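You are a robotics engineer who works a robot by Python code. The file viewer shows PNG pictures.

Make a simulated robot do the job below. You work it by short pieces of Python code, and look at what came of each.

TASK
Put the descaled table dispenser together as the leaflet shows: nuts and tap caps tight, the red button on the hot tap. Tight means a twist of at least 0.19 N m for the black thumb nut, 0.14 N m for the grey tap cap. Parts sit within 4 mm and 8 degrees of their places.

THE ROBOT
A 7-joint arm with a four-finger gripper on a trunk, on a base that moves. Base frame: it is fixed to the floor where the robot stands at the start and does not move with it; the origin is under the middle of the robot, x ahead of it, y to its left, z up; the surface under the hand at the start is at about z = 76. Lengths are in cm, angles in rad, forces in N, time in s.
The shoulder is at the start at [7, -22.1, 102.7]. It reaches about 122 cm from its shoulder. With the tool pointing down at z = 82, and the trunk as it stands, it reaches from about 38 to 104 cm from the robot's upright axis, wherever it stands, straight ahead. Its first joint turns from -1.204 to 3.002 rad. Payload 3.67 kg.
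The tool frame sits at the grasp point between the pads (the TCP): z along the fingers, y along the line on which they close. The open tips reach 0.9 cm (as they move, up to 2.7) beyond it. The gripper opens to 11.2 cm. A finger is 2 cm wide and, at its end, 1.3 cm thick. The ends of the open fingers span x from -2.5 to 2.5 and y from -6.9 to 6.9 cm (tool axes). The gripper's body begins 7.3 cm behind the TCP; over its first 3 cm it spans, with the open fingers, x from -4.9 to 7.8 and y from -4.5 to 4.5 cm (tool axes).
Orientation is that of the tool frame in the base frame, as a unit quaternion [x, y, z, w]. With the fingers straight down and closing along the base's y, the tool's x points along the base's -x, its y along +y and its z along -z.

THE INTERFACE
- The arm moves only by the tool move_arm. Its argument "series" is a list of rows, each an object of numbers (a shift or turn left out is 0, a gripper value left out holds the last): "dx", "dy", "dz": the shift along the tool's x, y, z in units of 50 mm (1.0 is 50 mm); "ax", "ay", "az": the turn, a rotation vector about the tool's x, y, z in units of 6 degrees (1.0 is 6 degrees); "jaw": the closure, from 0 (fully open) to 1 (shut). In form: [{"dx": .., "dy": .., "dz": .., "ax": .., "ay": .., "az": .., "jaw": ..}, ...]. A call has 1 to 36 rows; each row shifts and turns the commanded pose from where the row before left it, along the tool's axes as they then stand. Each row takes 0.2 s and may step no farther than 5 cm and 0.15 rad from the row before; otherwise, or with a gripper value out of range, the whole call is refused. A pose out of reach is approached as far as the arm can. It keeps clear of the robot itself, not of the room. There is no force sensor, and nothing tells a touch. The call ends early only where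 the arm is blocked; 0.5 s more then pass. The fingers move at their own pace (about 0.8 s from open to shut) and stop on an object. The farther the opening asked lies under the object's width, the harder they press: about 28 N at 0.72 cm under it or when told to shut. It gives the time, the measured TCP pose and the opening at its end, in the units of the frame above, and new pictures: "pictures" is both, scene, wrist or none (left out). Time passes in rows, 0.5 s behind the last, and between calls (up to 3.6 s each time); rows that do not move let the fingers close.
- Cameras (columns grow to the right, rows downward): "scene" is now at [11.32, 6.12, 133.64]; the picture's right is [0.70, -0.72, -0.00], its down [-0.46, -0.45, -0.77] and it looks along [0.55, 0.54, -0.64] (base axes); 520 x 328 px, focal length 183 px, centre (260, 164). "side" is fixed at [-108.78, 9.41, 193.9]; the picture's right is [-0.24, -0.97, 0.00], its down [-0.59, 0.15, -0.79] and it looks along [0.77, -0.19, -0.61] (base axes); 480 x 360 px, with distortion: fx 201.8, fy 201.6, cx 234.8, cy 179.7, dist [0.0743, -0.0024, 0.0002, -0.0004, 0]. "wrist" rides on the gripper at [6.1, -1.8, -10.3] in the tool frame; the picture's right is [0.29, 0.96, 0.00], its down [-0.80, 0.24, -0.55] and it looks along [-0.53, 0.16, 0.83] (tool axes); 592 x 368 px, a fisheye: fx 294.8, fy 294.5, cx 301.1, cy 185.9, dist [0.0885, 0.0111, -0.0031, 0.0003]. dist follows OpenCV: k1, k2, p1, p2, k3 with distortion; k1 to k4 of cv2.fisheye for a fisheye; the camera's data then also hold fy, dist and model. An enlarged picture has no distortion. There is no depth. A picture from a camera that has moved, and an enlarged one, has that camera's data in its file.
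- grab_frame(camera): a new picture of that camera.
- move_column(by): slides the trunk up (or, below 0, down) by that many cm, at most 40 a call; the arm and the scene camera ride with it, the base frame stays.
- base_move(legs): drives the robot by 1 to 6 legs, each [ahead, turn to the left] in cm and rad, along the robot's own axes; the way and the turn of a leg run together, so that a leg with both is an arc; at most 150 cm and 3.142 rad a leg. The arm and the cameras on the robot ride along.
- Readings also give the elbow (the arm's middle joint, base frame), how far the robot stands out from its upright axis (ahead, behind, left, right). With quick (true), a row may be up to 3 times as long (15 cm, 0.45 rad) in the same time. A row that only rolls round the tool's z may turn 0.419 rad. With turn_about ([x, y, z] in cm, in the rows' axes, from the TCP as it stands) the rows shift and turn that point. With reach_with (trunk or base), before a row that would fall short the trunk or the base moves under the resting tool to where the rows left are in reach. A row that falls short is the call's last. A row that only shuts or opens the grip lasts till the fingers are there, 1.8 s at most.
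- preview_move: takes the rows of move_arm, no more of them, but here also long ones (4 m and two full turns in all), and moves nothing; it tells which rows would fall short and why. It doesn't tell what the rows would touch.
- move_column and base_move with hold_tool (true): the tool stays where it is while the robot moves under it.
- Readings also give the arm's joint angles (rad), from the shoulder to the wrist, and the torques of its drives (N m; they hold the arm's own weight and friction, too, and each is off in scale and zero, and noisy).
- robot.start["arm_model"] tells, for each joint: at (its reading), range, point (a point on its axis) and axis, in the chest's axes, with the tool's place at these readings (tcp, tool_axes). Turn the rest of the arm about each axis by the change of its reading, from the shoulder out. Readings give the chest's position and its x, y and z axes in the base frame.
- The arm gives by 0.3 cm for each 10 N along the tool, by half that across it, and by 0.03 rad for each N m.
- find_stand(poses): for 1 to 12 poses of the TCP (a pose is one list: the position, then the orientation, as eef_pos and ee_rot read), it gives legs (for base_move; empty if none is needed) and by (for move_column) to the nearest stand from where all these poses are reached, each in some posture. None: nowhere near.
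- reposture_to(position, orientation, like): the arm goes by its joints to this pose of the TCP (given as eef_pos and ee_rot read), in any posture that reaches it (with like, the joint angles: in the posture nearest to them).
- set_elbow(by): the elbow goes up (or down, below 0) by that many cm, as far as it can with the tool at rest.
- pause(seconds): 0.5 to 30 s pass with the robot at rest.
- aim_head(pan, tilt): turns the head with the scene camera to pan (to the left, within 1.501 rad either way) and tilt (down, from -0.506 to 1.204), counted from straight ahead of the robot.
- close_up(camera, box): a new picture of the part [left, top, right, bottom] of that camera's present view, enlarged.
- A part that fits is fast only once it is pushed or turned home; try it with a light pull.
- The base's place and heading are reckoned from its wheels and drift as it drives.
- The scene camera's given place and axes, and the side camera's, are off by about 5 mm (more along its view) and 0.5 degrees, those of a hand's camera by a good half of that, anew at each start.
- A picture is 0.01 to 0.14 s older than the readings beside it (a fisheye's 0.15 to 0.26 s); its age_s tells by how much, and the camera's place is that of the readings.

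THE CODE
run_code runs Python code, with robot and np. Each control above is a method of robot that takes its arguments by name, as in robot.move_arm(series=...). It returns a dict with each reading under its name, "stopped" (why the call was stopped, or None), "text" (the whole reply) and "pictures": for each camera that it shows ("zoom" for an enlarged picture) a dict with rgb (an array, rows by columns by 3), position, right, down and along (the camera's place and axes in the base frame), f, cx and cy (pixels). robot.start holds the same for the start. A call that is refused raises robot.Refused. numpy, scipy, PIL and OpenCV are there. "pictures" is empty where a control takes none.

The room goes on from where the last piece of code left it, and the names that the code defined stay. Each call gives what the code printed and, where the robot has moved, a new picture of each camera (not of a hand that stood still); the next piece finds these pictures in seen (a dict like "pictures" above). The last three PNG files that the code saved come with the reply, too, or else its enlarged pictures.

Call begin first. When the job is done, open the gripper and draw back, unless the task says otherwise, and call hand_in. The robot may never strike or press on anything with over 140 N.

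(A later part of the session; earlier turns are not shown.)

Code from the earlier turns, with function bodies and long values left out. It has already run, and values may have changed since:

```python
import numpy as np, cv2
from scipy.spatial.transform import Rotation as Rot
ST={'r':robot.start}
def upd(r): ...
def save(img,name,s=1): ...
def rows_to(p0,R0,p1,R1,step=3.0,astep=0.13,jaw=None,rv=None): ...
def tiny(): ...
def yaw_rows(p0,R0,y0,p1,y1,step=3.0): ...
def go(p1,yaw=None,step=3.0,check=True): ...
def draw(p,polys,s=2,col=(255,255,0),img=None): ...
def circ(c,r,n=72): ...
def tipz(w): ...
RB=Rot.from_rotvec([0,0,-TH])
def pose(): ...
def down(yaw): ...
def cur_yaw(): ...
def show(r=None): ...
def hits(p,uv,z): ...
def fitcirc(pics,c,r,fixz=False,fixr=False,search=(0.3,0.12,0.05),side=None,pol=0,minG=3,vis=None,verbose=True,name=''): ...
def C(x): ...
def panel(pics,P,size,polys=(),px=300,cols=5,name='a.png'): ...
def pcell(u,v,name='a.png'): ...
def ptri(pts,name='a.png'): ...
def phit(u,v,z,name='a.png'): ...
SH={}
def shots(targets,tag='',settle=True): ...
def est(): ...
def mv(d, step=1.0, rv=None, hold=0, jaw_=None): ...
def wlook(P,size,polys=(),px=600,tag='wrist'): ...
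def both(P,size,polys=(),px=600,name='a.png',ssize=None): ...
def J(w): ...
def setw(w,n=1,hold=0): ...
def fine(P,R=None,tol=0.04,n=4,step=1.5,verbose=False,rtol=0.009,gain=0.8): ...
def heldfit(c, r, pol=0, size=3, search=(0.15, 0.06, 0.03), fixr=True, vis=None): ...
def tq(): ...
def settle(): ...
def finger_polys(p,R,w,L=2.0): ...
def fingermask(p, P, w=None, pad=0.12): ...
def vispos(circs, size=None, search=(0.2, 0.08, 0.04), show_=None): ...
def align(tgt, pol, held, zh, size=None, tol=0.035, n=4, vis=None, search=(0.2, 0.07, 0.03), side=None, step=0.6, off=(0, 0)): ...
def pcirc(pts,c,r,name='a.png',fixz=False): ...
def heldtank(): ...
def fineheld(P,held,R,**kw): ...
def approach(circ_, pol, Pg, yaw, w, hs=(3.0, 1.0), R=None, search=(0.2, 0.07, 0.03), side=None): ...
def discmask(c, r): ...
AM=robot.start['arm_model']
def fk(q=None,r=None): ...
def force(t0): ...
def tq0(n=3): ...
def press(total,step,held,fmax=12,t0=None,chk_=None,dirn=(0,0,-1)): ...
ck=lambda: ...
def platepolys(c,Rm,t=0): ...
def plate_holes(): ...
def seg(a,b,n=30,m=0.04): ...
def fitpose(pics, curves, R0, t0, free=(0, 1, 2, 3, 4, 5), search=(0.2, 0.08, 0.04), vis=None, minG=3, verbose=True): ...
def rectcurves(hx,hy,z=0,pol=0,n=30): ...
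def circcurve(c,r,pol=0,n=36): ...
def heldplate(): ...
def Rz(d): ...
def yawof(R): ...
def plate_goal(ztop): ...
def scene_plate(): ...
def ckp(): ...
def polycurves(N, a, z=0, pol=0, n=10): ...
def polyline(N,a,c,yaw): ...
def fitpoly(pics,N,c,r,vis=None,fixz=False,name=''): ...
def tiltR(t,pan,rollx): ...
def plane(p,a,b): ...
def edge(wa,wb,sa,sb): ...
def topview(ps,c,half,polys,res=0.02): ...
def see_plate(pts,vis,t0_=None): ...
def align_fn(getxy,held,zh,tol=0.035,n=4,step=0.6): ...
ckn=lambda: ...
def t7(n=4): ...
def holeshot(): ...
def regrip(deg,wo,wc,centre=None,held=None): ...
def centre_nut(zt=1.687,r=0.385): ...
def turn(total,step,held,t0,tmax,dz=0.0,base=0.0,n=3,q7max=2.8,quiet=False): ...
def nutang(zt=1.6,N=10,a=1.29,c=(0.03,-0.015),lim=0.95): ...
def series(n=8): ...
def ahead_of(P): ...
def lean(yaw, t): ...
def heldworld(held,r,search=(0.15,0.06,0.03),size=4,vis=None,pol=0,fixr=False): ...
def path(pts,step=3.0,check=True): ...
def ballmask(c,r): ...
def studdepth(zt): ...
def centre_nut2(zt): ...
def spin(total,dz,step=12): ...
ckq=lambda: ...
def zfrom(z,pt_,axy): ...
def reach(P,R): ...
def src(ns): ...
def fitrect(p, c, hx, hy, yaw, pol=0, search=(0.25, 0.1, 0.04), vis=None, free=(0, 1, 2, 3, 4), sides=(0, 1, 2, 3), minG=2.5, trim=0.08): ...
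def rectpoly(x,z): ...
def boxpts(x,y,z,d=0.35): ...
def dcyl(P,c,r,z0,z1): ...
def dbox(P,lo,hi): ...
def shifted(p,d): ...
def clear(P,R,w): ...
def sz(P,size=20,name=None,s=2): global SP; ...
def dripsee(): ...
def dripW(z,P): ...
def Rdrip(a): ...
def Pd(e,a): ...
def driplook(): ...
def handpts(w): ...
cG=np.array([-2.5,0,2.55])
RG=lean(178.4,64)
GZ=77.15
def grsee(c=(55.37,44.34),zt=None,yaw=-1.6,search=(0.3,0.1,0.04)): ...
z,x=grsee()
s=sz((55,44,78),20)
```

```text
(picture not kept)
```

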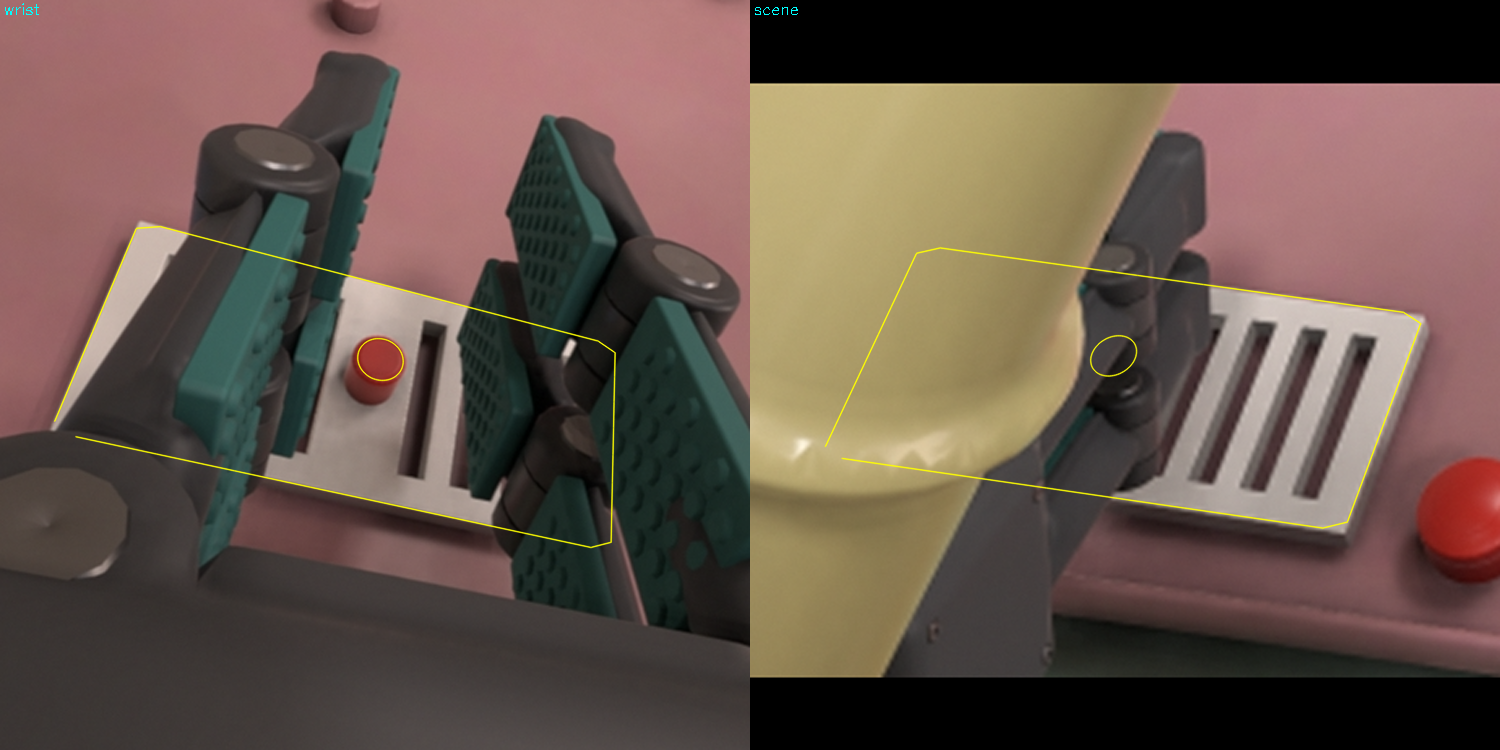

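```python
tiny()
t0=tq0()
def knobsee(c=(55.34,44.34),zk=78.41):
    z=wlook(np.r_[c,zk],4);f=fitcirc([z],np.r_[c,zk-0.05],0.55,fixz=True,fixr=True,pol=1,side='far',search=(0.2,0.08,0.04),vis=None,verbose=False)
    k=z['tp']+z['tR']@cG;print('knob',f,'corner',k);return z,f,k
z,f,k=knobsee()
mv(np.r_[f[0]+0.2,f[1],77.9]-k,0.4);settle();z,f,k=knobsee();print(force(t0))
mv(np.r_[f[0]+0.2,f[1],77.42]-k,0.2);settle();z,f,k=knobsee();print(force(t0))
z2,x=grsee();s=sz((55,44,78),14)
panel([z,z2,s],(55.4,44.3,77.8),6,[C(f)]+finger_polys(z['tp'],Rot.from_matrix(z['tR']),2.52),px=550,name='a.png');
```

```text
knob [55.387 44.345 78.36   0.55 ] corner [55.527 44.295 79.684]
knob [55.431 44.402 78.36   0.55 ] corner [55.655 44.483 77.884]
[ 1.15  -0.238 -0.856]
knob [55.486 44.497 78.36   0.55 ] corner [55.699 44.483 77.446]
[ 2.548 -0.415 -1.098]
[55.444 44.413 -1.639  2.685  6.15 ] [(0, 24), (1, 6), (3, 6)] 1.00 corner [55.699 44.483 77.446]
at 1410 s; pictures: scene, wrist, side, t.png, a.png
```

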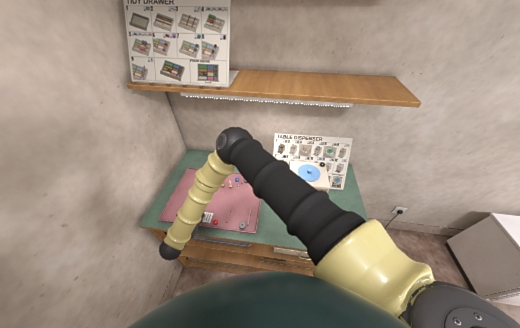

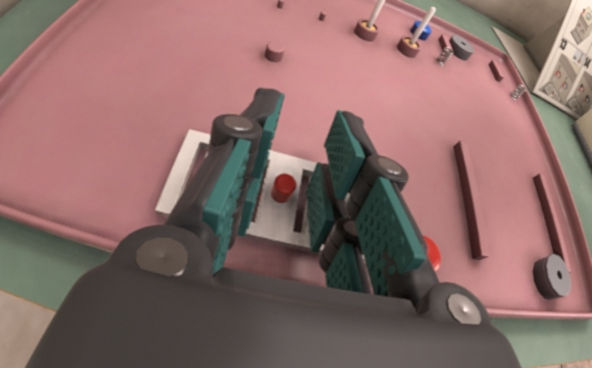

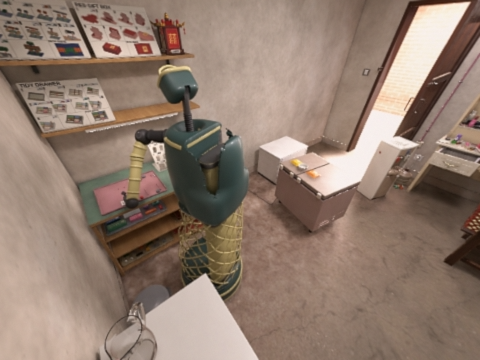

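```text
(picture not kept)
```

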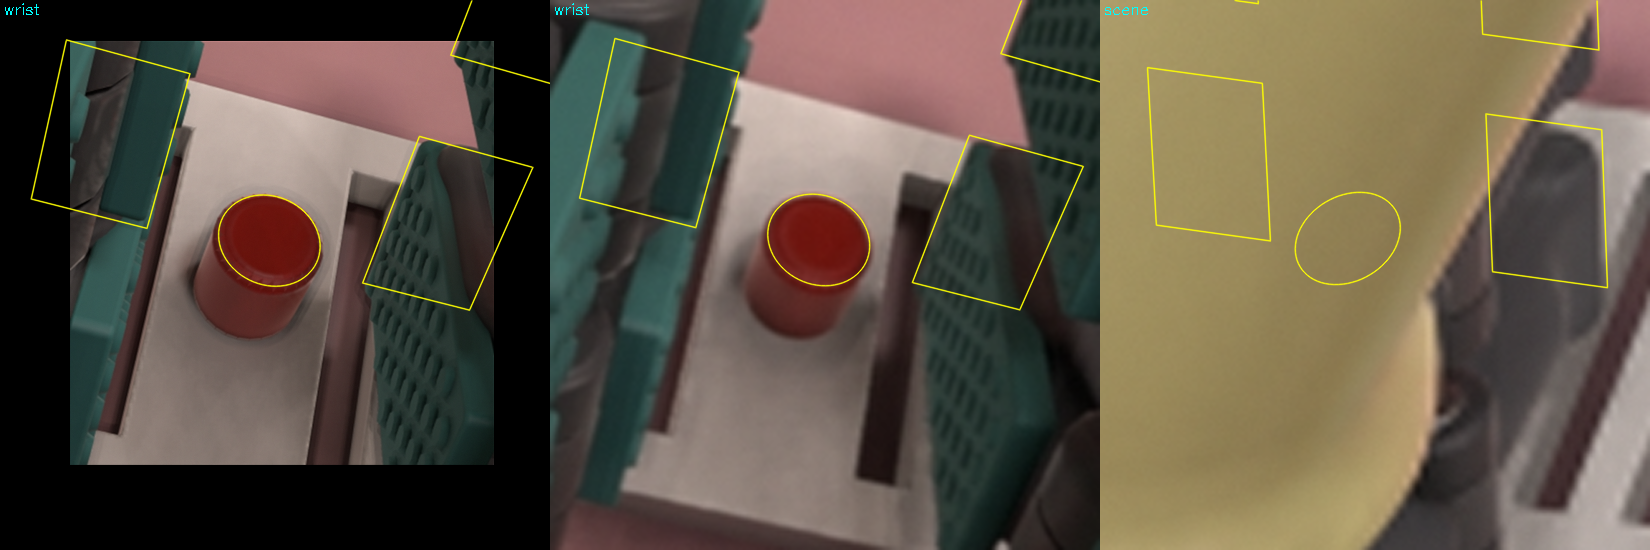

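```python
tiny()
mv([0,0,-0.16],0.1);settle();print(force(t0));z,f,k=knobsee()
zg0,xg0=grsee()
setw(1.4,n=3);setw(0.4,n=4,hold=1);settle();show();print(force(t0))
zg1=wlook((55.4,44.3,77.2),17)
mv([0,0,1.6],0.25);settle();show()
zg2=wlook((55.4,44.3,78.8),17);s=sz((55,44,79),20)
GHR=zg0['tR'].T@Rot.from_euler('z',-1.6,degrees=True).as_matrix();GHt=zg0['tR'].T@(np.r_[f[:2]-[0.03,0.02],GZ]-zg0['tp']);print(GHt)
grim=rectpoly([0,0,0,2.68,6.075],0)
def grW(z,P): return z['tp']+(np.atleast_2d(P)@GHR.T+GHt)@z['tR'].T
save(np.hstack([panel([zg1],(55.4,44.3,77.2),17,[grW(zg1,grim)],px=600,name=None),panel([zg2,s],(55.4,44.3,78.8),17,[grW(zg2,grim)],px=600,name=None)]),'a.png')
```

```text
[ 1.647 -0.33  -1.203]
knob [55.416 44.413 78.36   0.55 ] corner [55.681 44.405 77.233]
[55.376 44.369 -1.694  2.683  6.104] [(0, 25), (1, 6), (3, 6)] 1.00 corner [55.681 44.405 77.233]
t 1413.8 T [54.31  44.353 80.55 ] yaw 178.4 z [ 0.898 -0.019 -0.44 ] w 1.21 q [ 1.52  -0.283  0.674  1.611 -2.375 -1.646 -0.461] stop None
[ 2.228  0.037 -1.754]
t 1416.0 T [54.402 44.389 82.29 ] yaw 178.4 z [ 0.898 -0.019 -0.44 ] w 1.21 q [ 1.541 -0.276  0.691  1.635 -2.368 -1.655 -0.466] stop None
[-2.704  0.019  2.322]
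at 1416 s; pictures: scene, wrist, side, t.png, a.png
```

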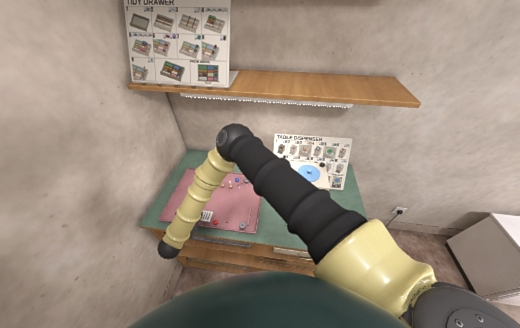

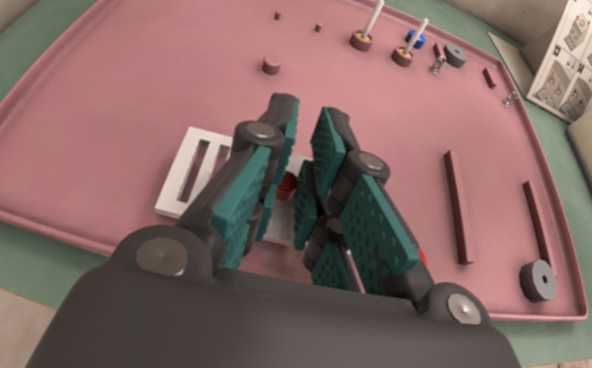

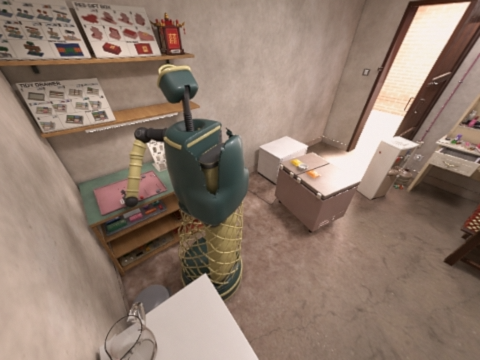

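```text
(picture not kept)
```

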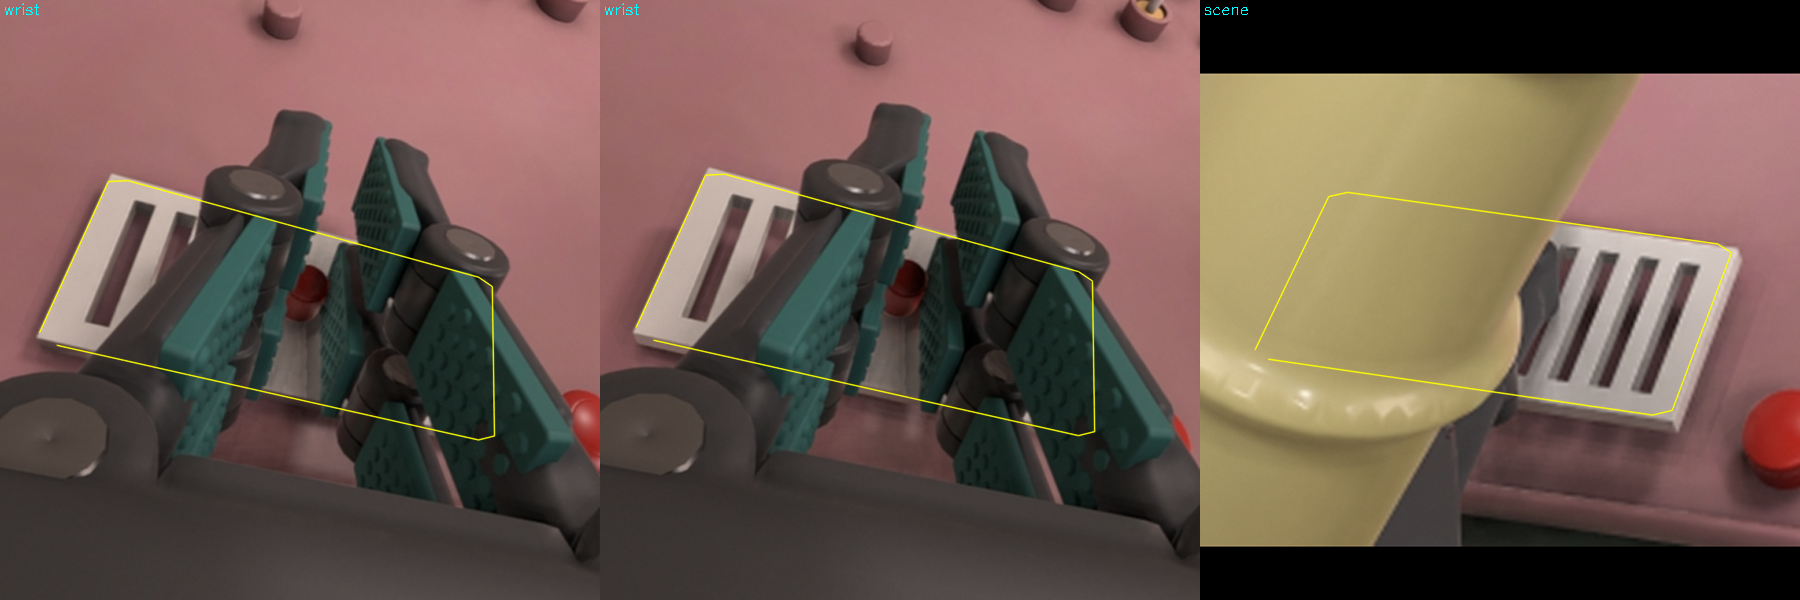

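```python
tiny()
def Rgr(yaw=0.6): return Rot.from_matrix(Rot.from_euler('z',yaw,degrees=True).as_matrix()@GHR.T)
def Pg(c,yaw=0.6): R=Rgr(yaw);return np.array(c)-R.apply(GHt),R
path([Pg((55.4,44.3,82.5),-1.6),Pg((54.3,10,82)),Pg((54.3,-7.45,81))],step=2.0);settle();show()
DP=np.array([59.98,-7.43,0.6,3.1,6.5]);DPin=np.array([59.98,-7.43,0.6,2.8,6.2])
def grlook(size=20):
    z=wlook((59,-7.5,80),size);s=sz((59,-7.5,80),18);print('grille',z['tp']+z['tR']@GHt,clear(z['tp'],Rot.from_matrix(z['tR']),1.2))
    pol=[grW(z,grim),rectpoly(DPin,79.25),C(tapHo),C(tapCo)]
    save(draw(z,pol,1.7),'a.png');save(np.hstack([draw(s,[],1.6),draw(s,pol,1.6)]),'b.png');return z,s
z,s=grlook()
```

```text
t 1423.3 T [53.272 -7.515 84.41 ] yaw 180.6 z [ 0.901  0.007 -0.433] w 1.21 q [ 1.564 -0.168 -0.15   2.375 -2.737 -1.796  0.483] stop None
grille [54.168 -7.507 81.   ] {'H': 2.63, 'C': 2.73, 'wall': 7.29, 'nut': 15.26, 'low': 81.05, 'body': 83.19}
at 1423 s; pictures: scene, wrist, side, t.png, a.png, b.png
```

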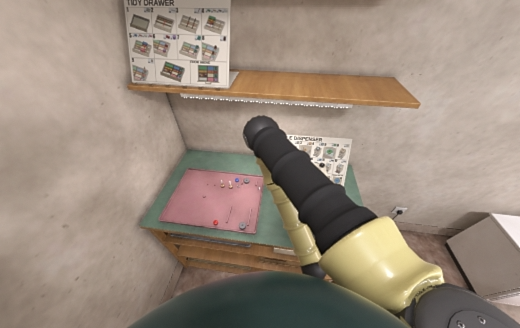

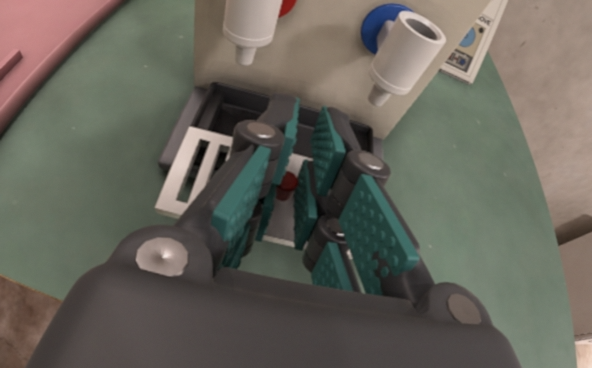

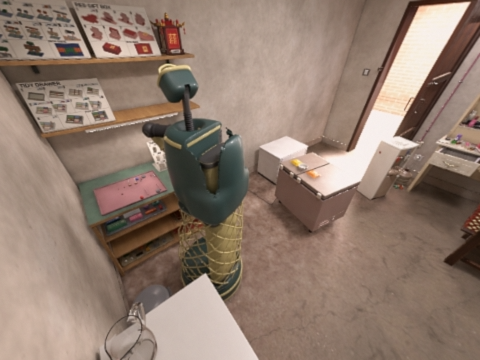

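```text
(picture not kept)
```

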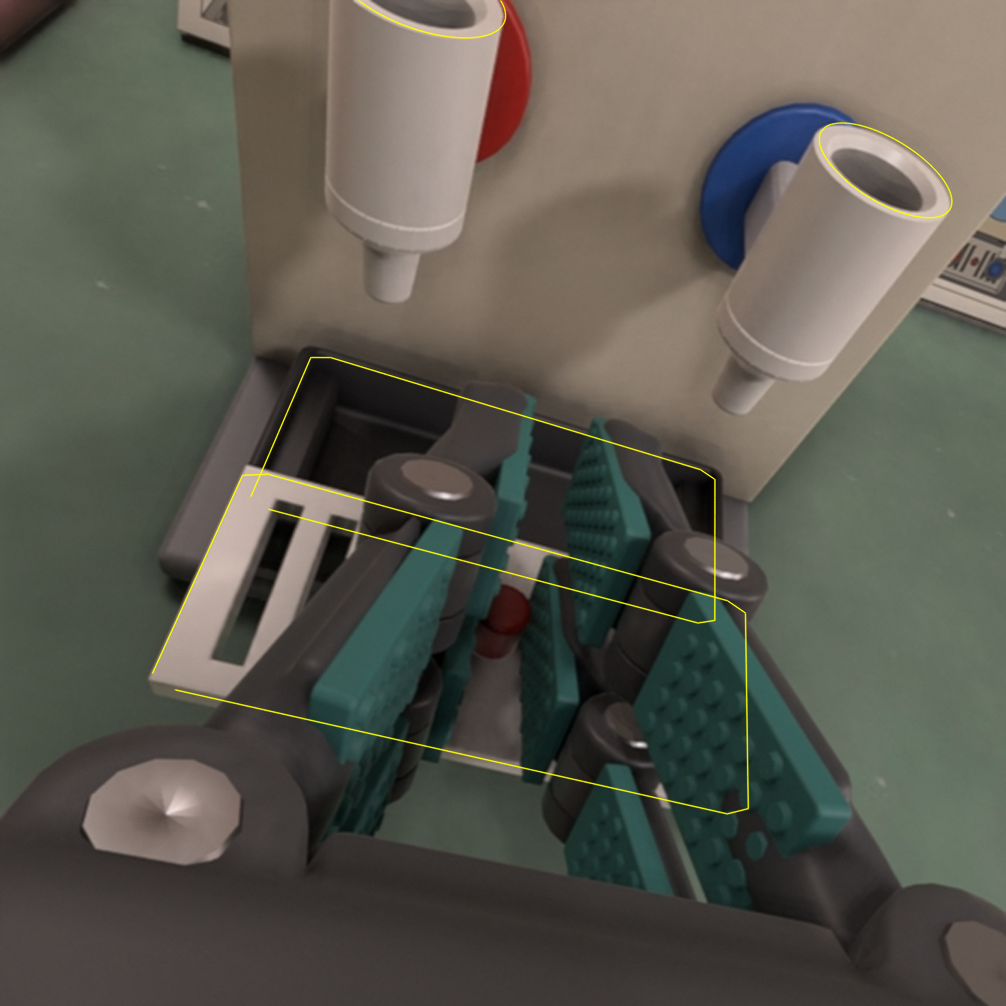

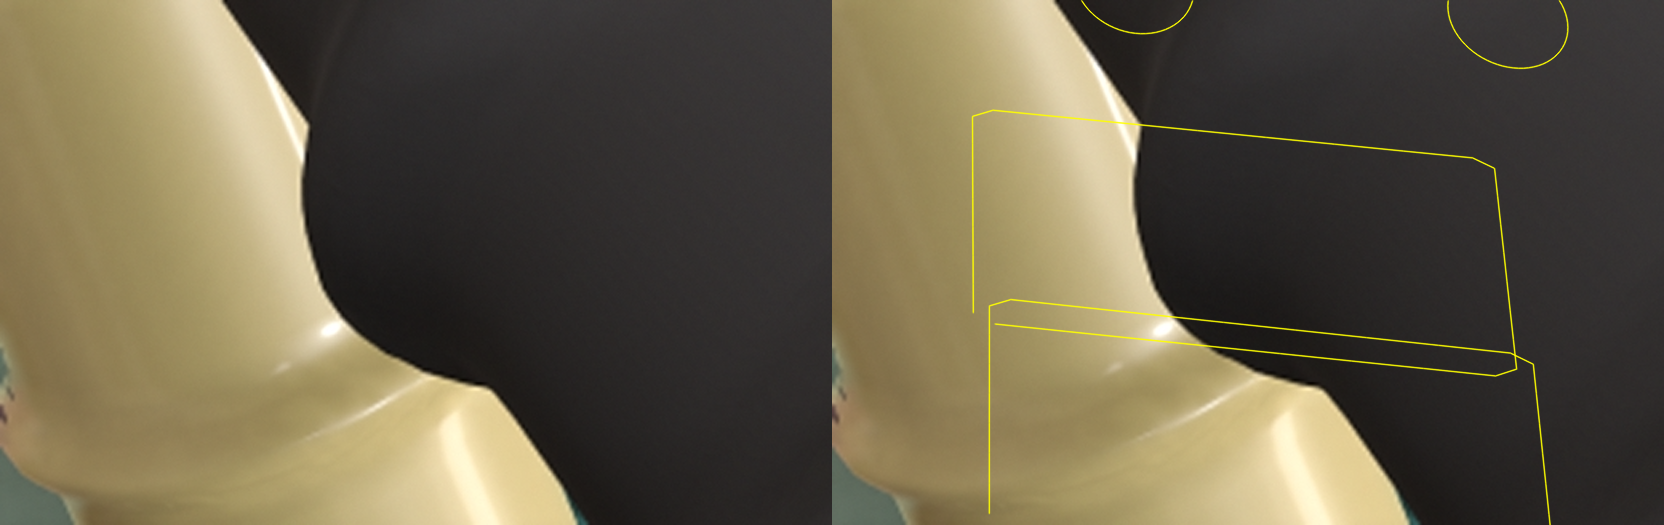

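```python
tiny()
t0=tq0()
def tapoff(z,which='HC'):
    out=[]
    for k in which:
        o=tapHo if k=='H' else tapCo
        try:
            zz=wlook(o[:3],4.5);f=fitcirc([zz],o[:3],1.295,fixz=True,fixr=True,side='far',pol=-1,search=(0.25,0.1,0.04),vis=fingermask,verbose=False);out.append(f[:2]-o[:2])
        except Exception as e: print(k,'no fit')
    return np.array(out)
print(tapoff(z))
path([Pg((58.3,-7.45,80.5))],step=0.6);settle();print(force(t0));print(tapoff(None))
fine(*Pg((59.98,-7.44,80.2)),tol=0.1,n=1,step=0.3);settle();print(force(t0));print(tapoff(None));show()
def grlook():
    z=wlook((60,-7.5,80),18);print('grille',z['tp']+z['tR']@GHt,clear(z['tp'],Rot.from_matrix(z['tR']),1.2))
    pol=[grW(z,grim),rectpoly(DPin,79.25),C(tapHo),C(tapCo)]
    save(draw(z,pol,1.6),'a.png');l=wlook((60,-2.2,79.5),8);im=panel([l],(60,-2.2,79.5),8,px=700,name=None);im2=panel([l],(60,-2.2,79.5),8,pol,px=700,name=None)
    save(np.hstack([255*(im/255)**0.6,255*(im2/255)**0.6]),'b.png');return z,l
z,l=grlook()
```

```text
H no fit
[[-0.212  0.091]]
[-2.325  0.014  0.791]
[[-0.153 -0.037]
 [-0.236  0.118]]
fine 1 err [ 0.007 -0.115  0.071] rot [-2.441  0.279 -0.411]
[-3.918  0.208  1.604]
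[[-0.101 -0.012]
 [-0.193  0.189]]
t 1429.2 T [59.064 -7.384 83.51 ] yaw 180.4 z [ 0.899  0.016 -0.437] w 1.21 q [ 1.616 -0.164 -0.204  2.297 -2.8   -1.662  0.471] stop None
grille [59.97  -7.32  80.123] {'H': 0.37, 'C': 0.72, 'wall': 1.45, 'nut': 10.27, 'low': 80.16, 'body': 82.34}
at 1429 s; pictures: scene, wrist, side, t.png, a.png, b.png
```

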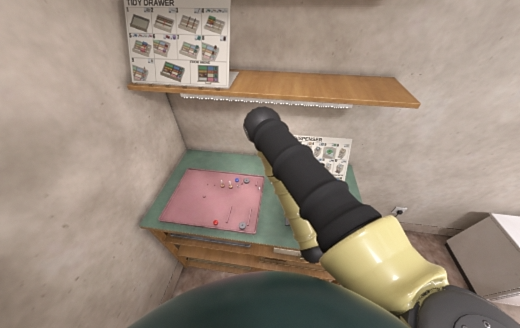

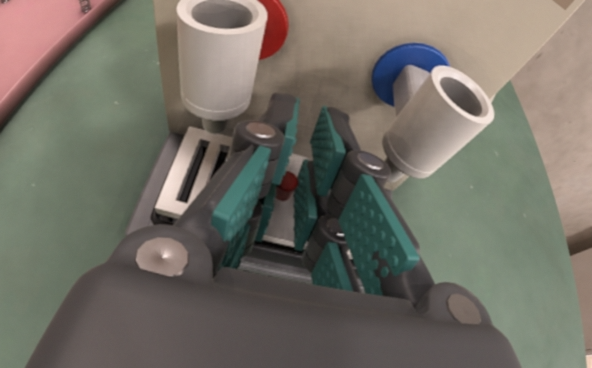

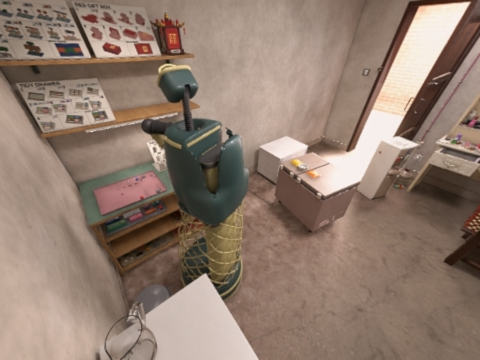

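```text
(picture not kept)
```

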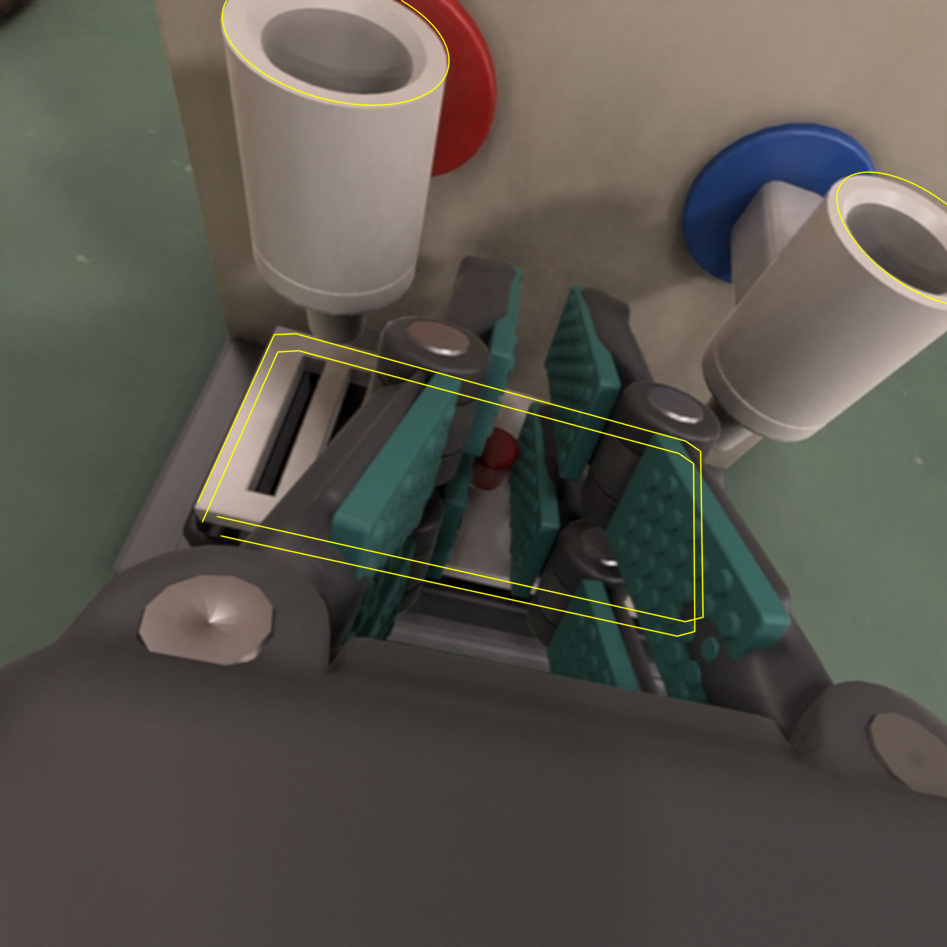

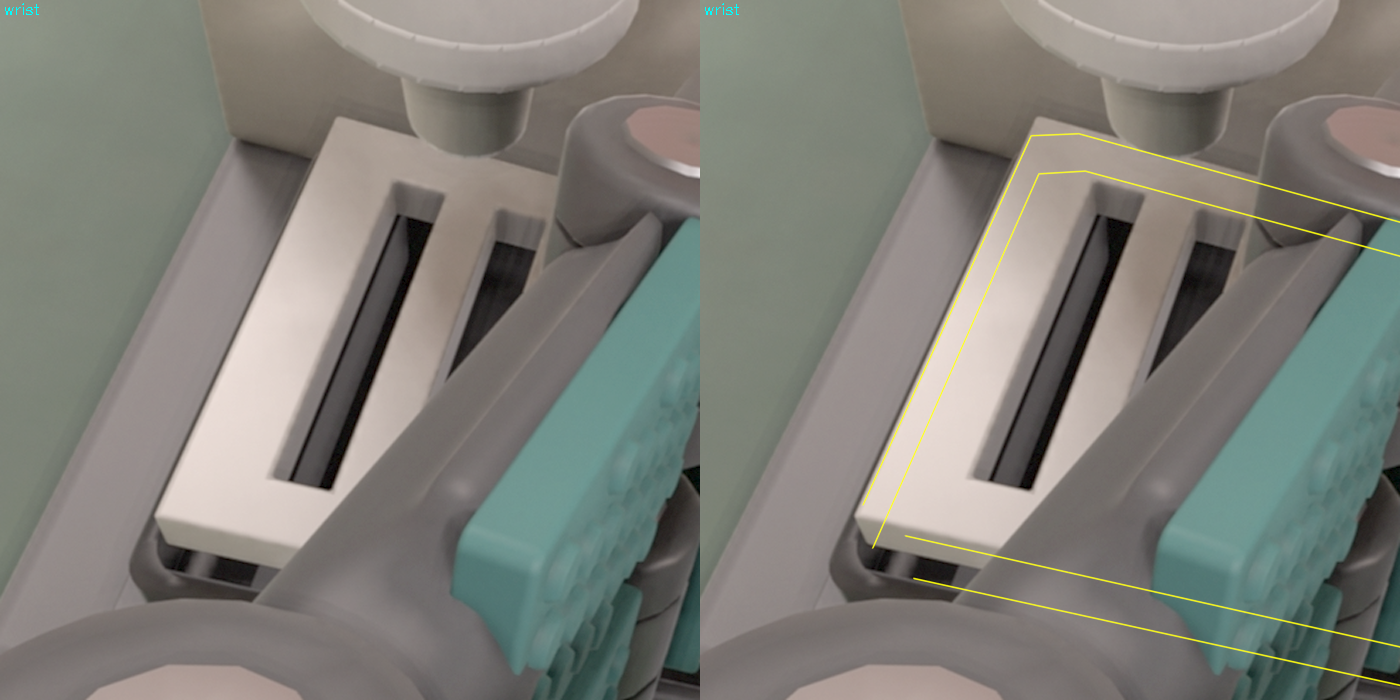

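```python
tiny()
mv([-0.05,0.0,-0.1],0.1,rv=[0,0,np.radians(0.55)]);settle();t0=tq0()
press(0.9,0.15,GHt,fmax=3.5,t0=t0);settle();z,l=grlook();show()
```

```text
cmd 0.15 [59.958 -7.364 80.012] lag 0.03 F [-1.  -0.   0.3] 
  cmd 0.30 [59.94  -7.481 79.815] lag -0.02 F [ 0.3 -0.1  0.1] 
  cmd 0.45 [59.888 -7.392 79.638] lag -0.05 F [-1.   0.2  0.7] 
  cmd 0.60 [59.925 -7.409 79.437] lag -0.10 F [ 0.3 -0.7  2.3] 
  cmd 0.75 [59.901 -7.369 79.434] lag 0.05 F [ 1.2 -2.3  4.9] 
grille [59.901 -7.359 79.433] {'H': 0.53, 'C': 0.72, 'wall': 1.51, 'nut': 10.74, 'low': 79.48, 'body': 81.65}
t 1435.1 T [58.975 -7.389 82.87 ] yaw 180.8 z [ 0.899  0.023 -0.438] w 1.21 q [ 1.599 -0.166 -0.208  2.285 -2.801 -1.667  0.469] stop None
at 1435 s; pictures: scene, wrist, side, t.png, a.png, b.png
```

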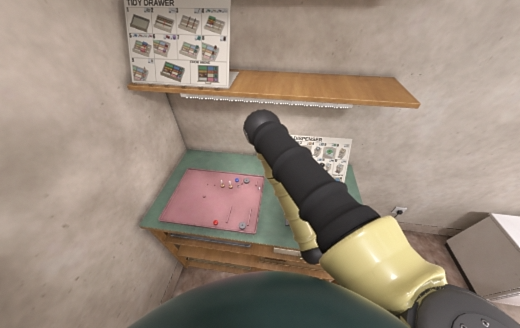

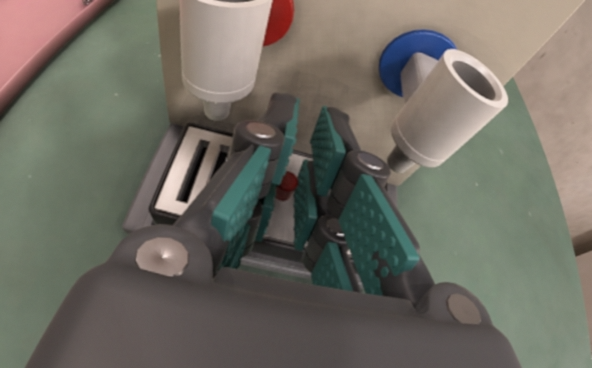

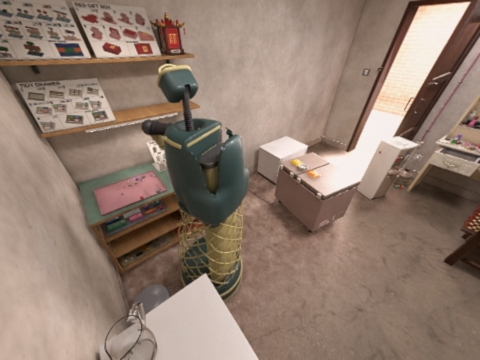

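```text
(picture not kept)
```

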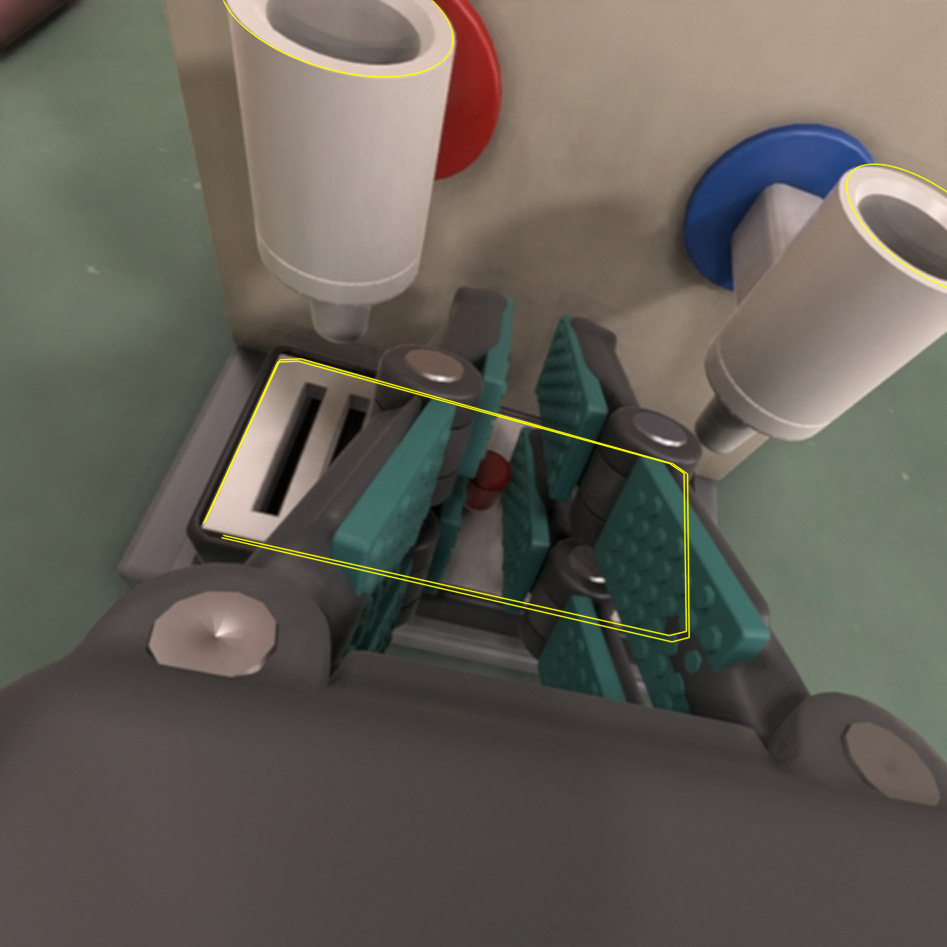

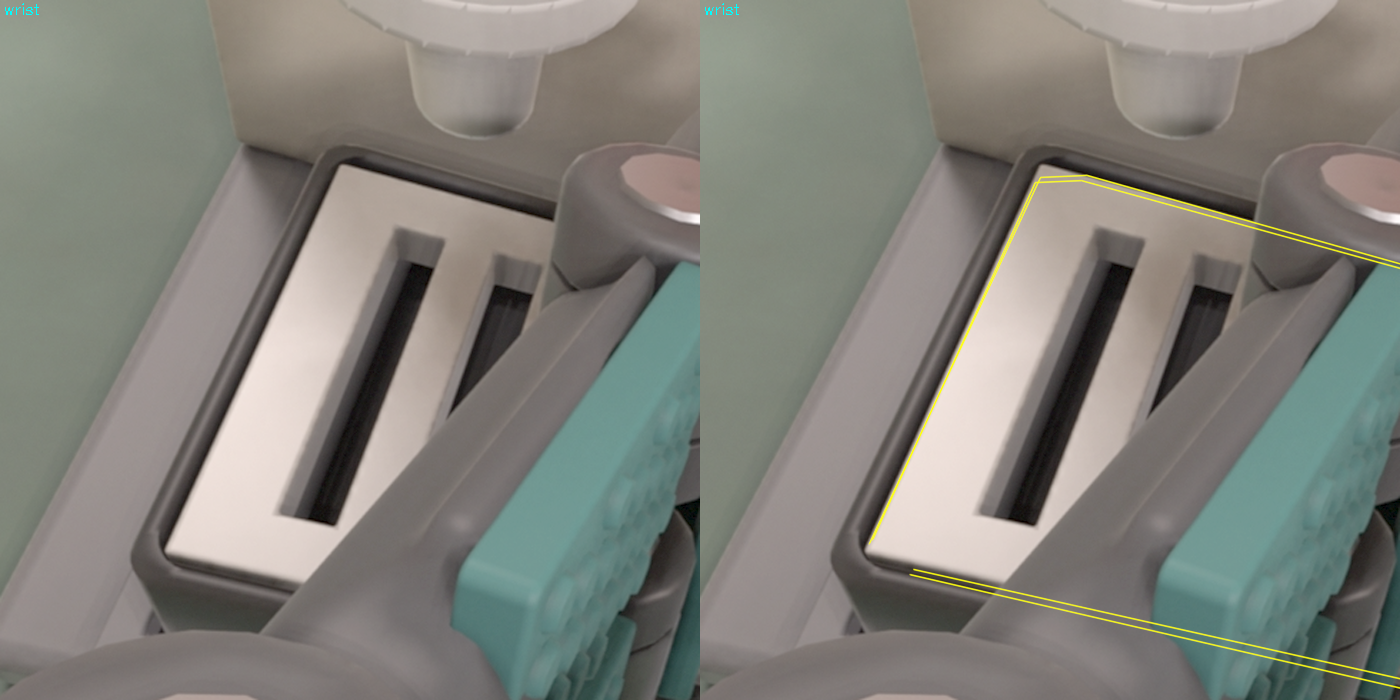

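```python
tiny()
mv([0,0,0.1],0.1);setw(1.75,n=2,hold=2);show()
mv([-0.6,0,0.5],0.25);mv([-5,0,1.5],0.8);show()
p,R=pose()
path([(p+[0,22,4],R),((56,26,92),down(180))],step=2.5);show()
setw(11.18);go((58,24,95),90);go((56,12,97),0);upd(robot.move_column(by=-6,hold_tool=True));go((54,-2,97),0);settle()
z=wlook((60,-7.5,79.3),17);s=sz((60,-7.5,80),18);show()
pol=[rectpoly([59.95,-7.42,0.6,2.68,6.075],79.35)]
panel([z,s],(60,-7.5,79.3),17,px=800,name='a.png');
```

```text
t 1436.6 T [58.989 -7.406 82.85 ] yaw 181.5 z [ 0.901  0.03  -0.433] w 1.73 q [ 1.595 -0.168 -0.213  2.283 -2.806 -1.674  0.471] stop None
t 1439.6 T [53.375 -7.277 84.84 ] yaw 181.5 z [ 0.9    0.033 -0.436] w 1.73 q [ 1.548 -0.18  -0.164  2.365 -2.751 -1.799  0.49 ] stop None
t 1444.3 T [56.308 25.699 92.16 ] yaw 179.6 z [-0.007  0.008 -1.   ] w 1.73 q [ 2.063  0.094  0.504  1.983 -1.286 -0.497 -1.339] stop None
t 1456.0 T [54.058 -2.045 97.01 ] yaw 0.2 z [-0.003  0.005 -1.   ] w 11.19 q [ 2.48   0.091 -0.08   2.407 -0.244 -0.07   0.49 ] stop None
at 1456 s; pictures: scene, wrist, side, t.png, a.png
```

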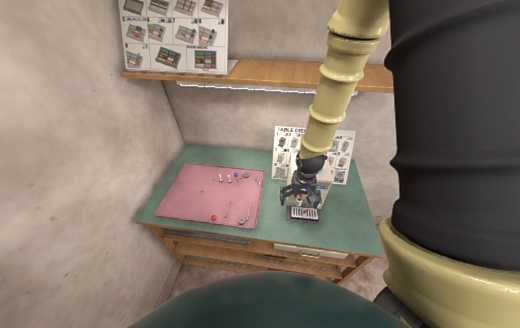

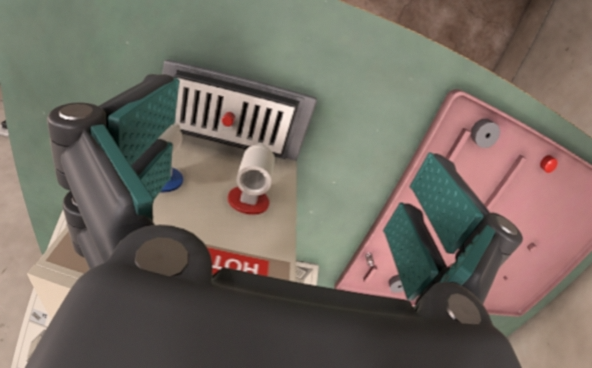

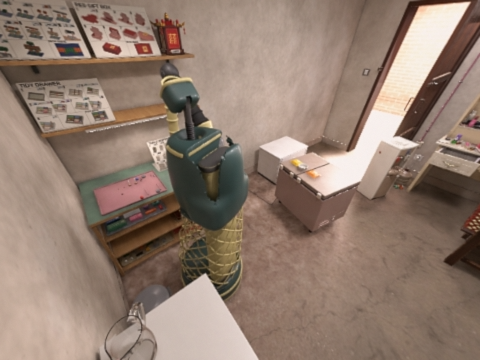

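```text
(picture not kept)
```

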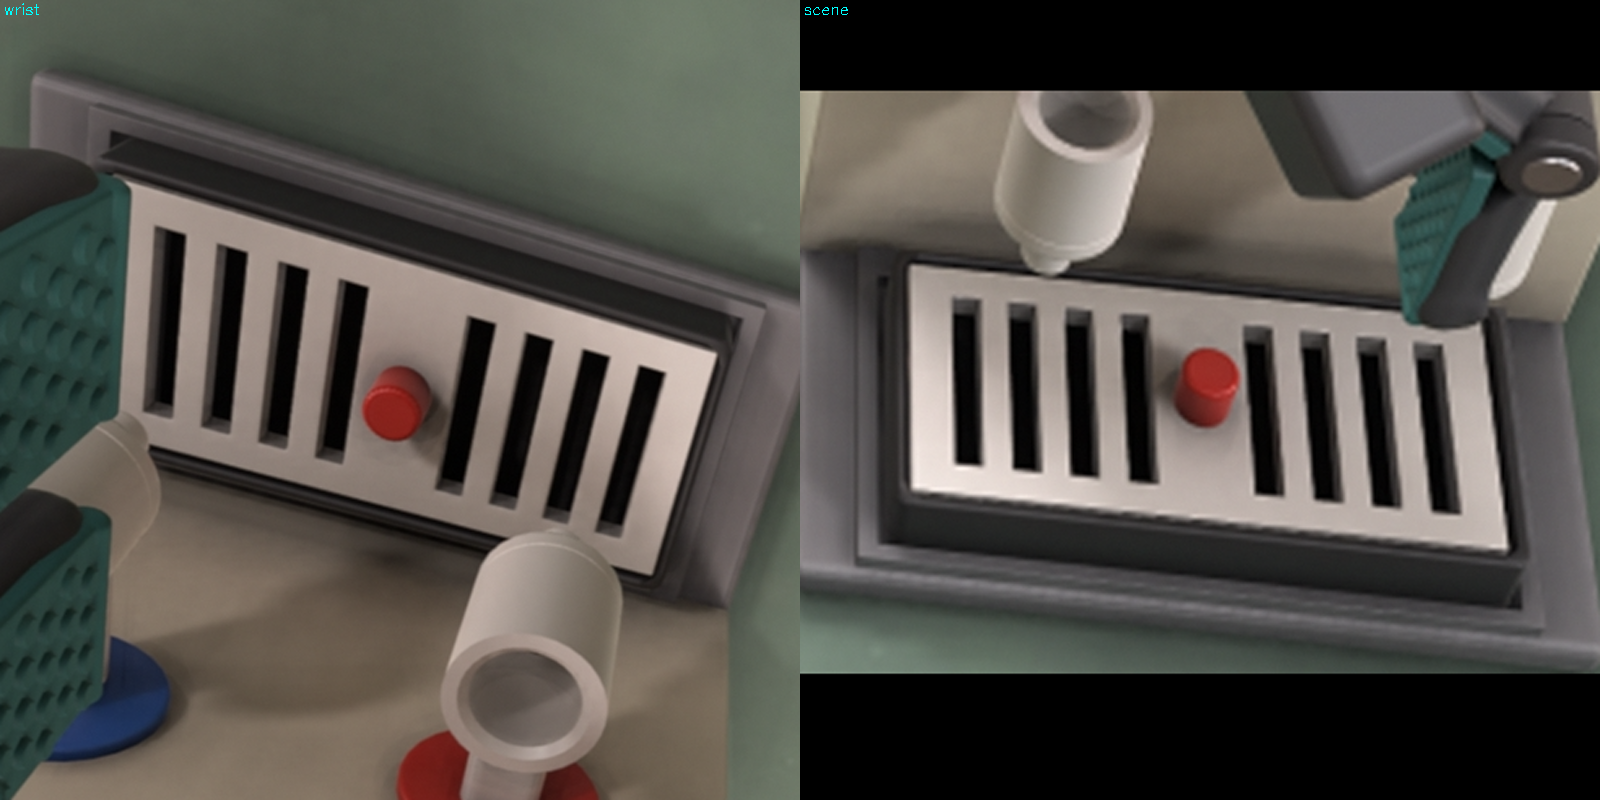

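```python
tiny()
print(RB.apply(ST['r']['elbow']))
go((58,14,98),0);print(RB.apply(ST['r']['elbow']));show()
upd(robot.set_elbow(by=-10));print(RB.apply(ST['r']['elbow']));show()
```

```text
[ 47.609  -4.715 166.91 ]
[ 45.128   5.153 165.94 ]
t 1457.7 T [57.875 13.906 97.96 ] yaw 0.3 z [-0.    -0.002 -1.   ] w 11.19 q [ 2.447 -0.091  0.143  2.189 -0.093 -0.257  0.623] stop None
[ 56.933 -18.354 156.18 ]
t 1460.1 T [58.169 13.93  97.97 ] yaw 0.3 z [-0.002  0.002 -1.   ] w 11.19 q [ 2.265  0.447  0.531  2.189 -1.312 -0.705  1.649] stop None
at 1460 s; pictures: scene, wrist, side, t.png
```

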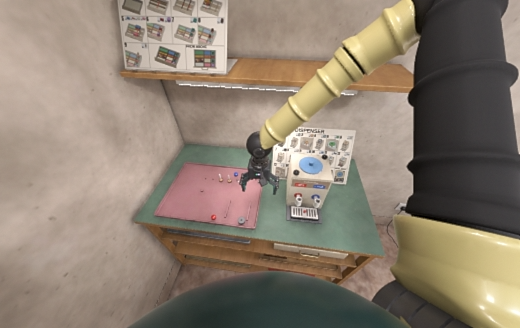

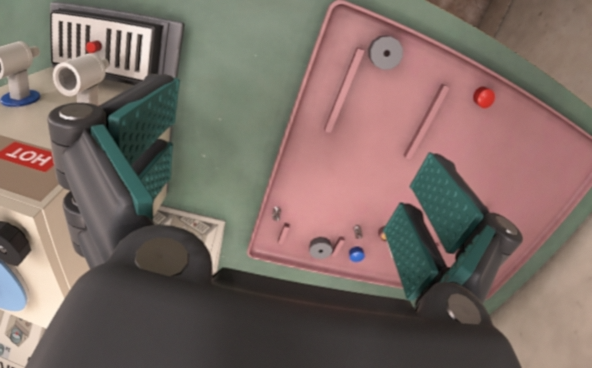

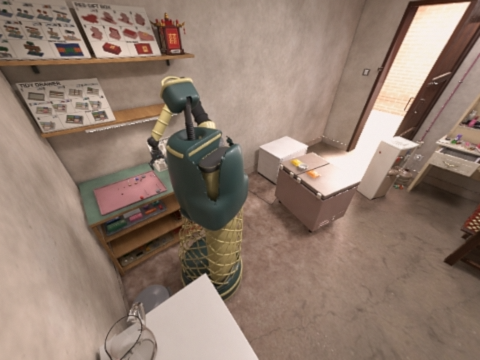

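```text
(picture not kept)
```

```python
tiny()
upd(robot.set_elbow(by=-4))
tg={'stR':((76.3,33.3,79.2),8),'stL':((76.37,38.3,79.2),8),'sp1':((76.95,16.6,77.4),4.5),'sp2':((76.7,28.9,77.4),4.5),'cB':((81.75,24.8,77.3),5.5),'bB':((81.2,30.9,77.3),4.5),'cF':((53.1,21.9,77.3),5.5),'bR':((53.1,35.7,77.3),4.5)}
for k in tg: SH[k]=[]
for i,P in enumerate([(56,21,88),(56,33,87),(66,30,87),(69,36,87),(79,36,89),(80,27,87),(70,24,85),(78,20,88)]):
    go(P,0);o=shots(tg,'s%d'%i);print(i,list(o))
show()
def sheet(keys,name,px=280,cols=6):
    rows=[]
    for k in keys:
        im=panel(SH[k][-cols:],tg[k][0],tg[k][1],px=px,cols=cols,name=None);rows.append(np.pad(im,((0,0),(0,px*cols-im.shape[1]),(0,0))))
    save(np.vstack(rows),name)
sheet(['stR','stL','sp1','sp2'],'a.png');sheet(['cB','bB','cF','bR'],'b.png')
```

```text
0 ['cF', 'bR']
1 ['cF', 'bR']
2 ['stR', 'stL', 'sp2', 'bB']
3 ['stR', 'stL', 'sp2', 'bB']
4 ['stR', 'stL', 'sp1', 'sp2', 'bB']
5 ['stR', 'stL', 'sp1', 'sp2', 'cB', 'bB']
6 ['sp1', 'sp2', 'cB', 'bB']
7 ['stR', 'stL', 'sp1', 'sp2', 'cB', 'bB']
t 1475.0 T [78.035 19.97  88.05 ] yaw -0.1 z [ 0.002 -0.    -1.   ] w 11.19 q [ 1.864  0.466  0.745  1.613 -1.271 -0.895  1.299] stop None
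at 1475 s; pictures: scene, wrist, side, t.png, a.png, b.png
```

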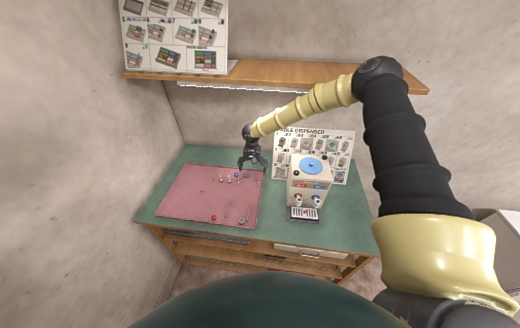

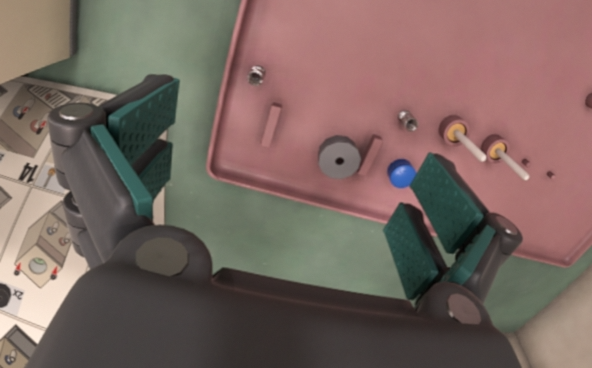

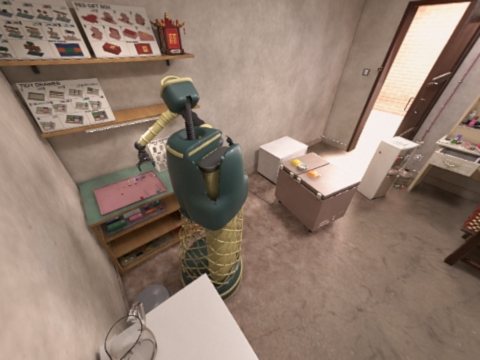

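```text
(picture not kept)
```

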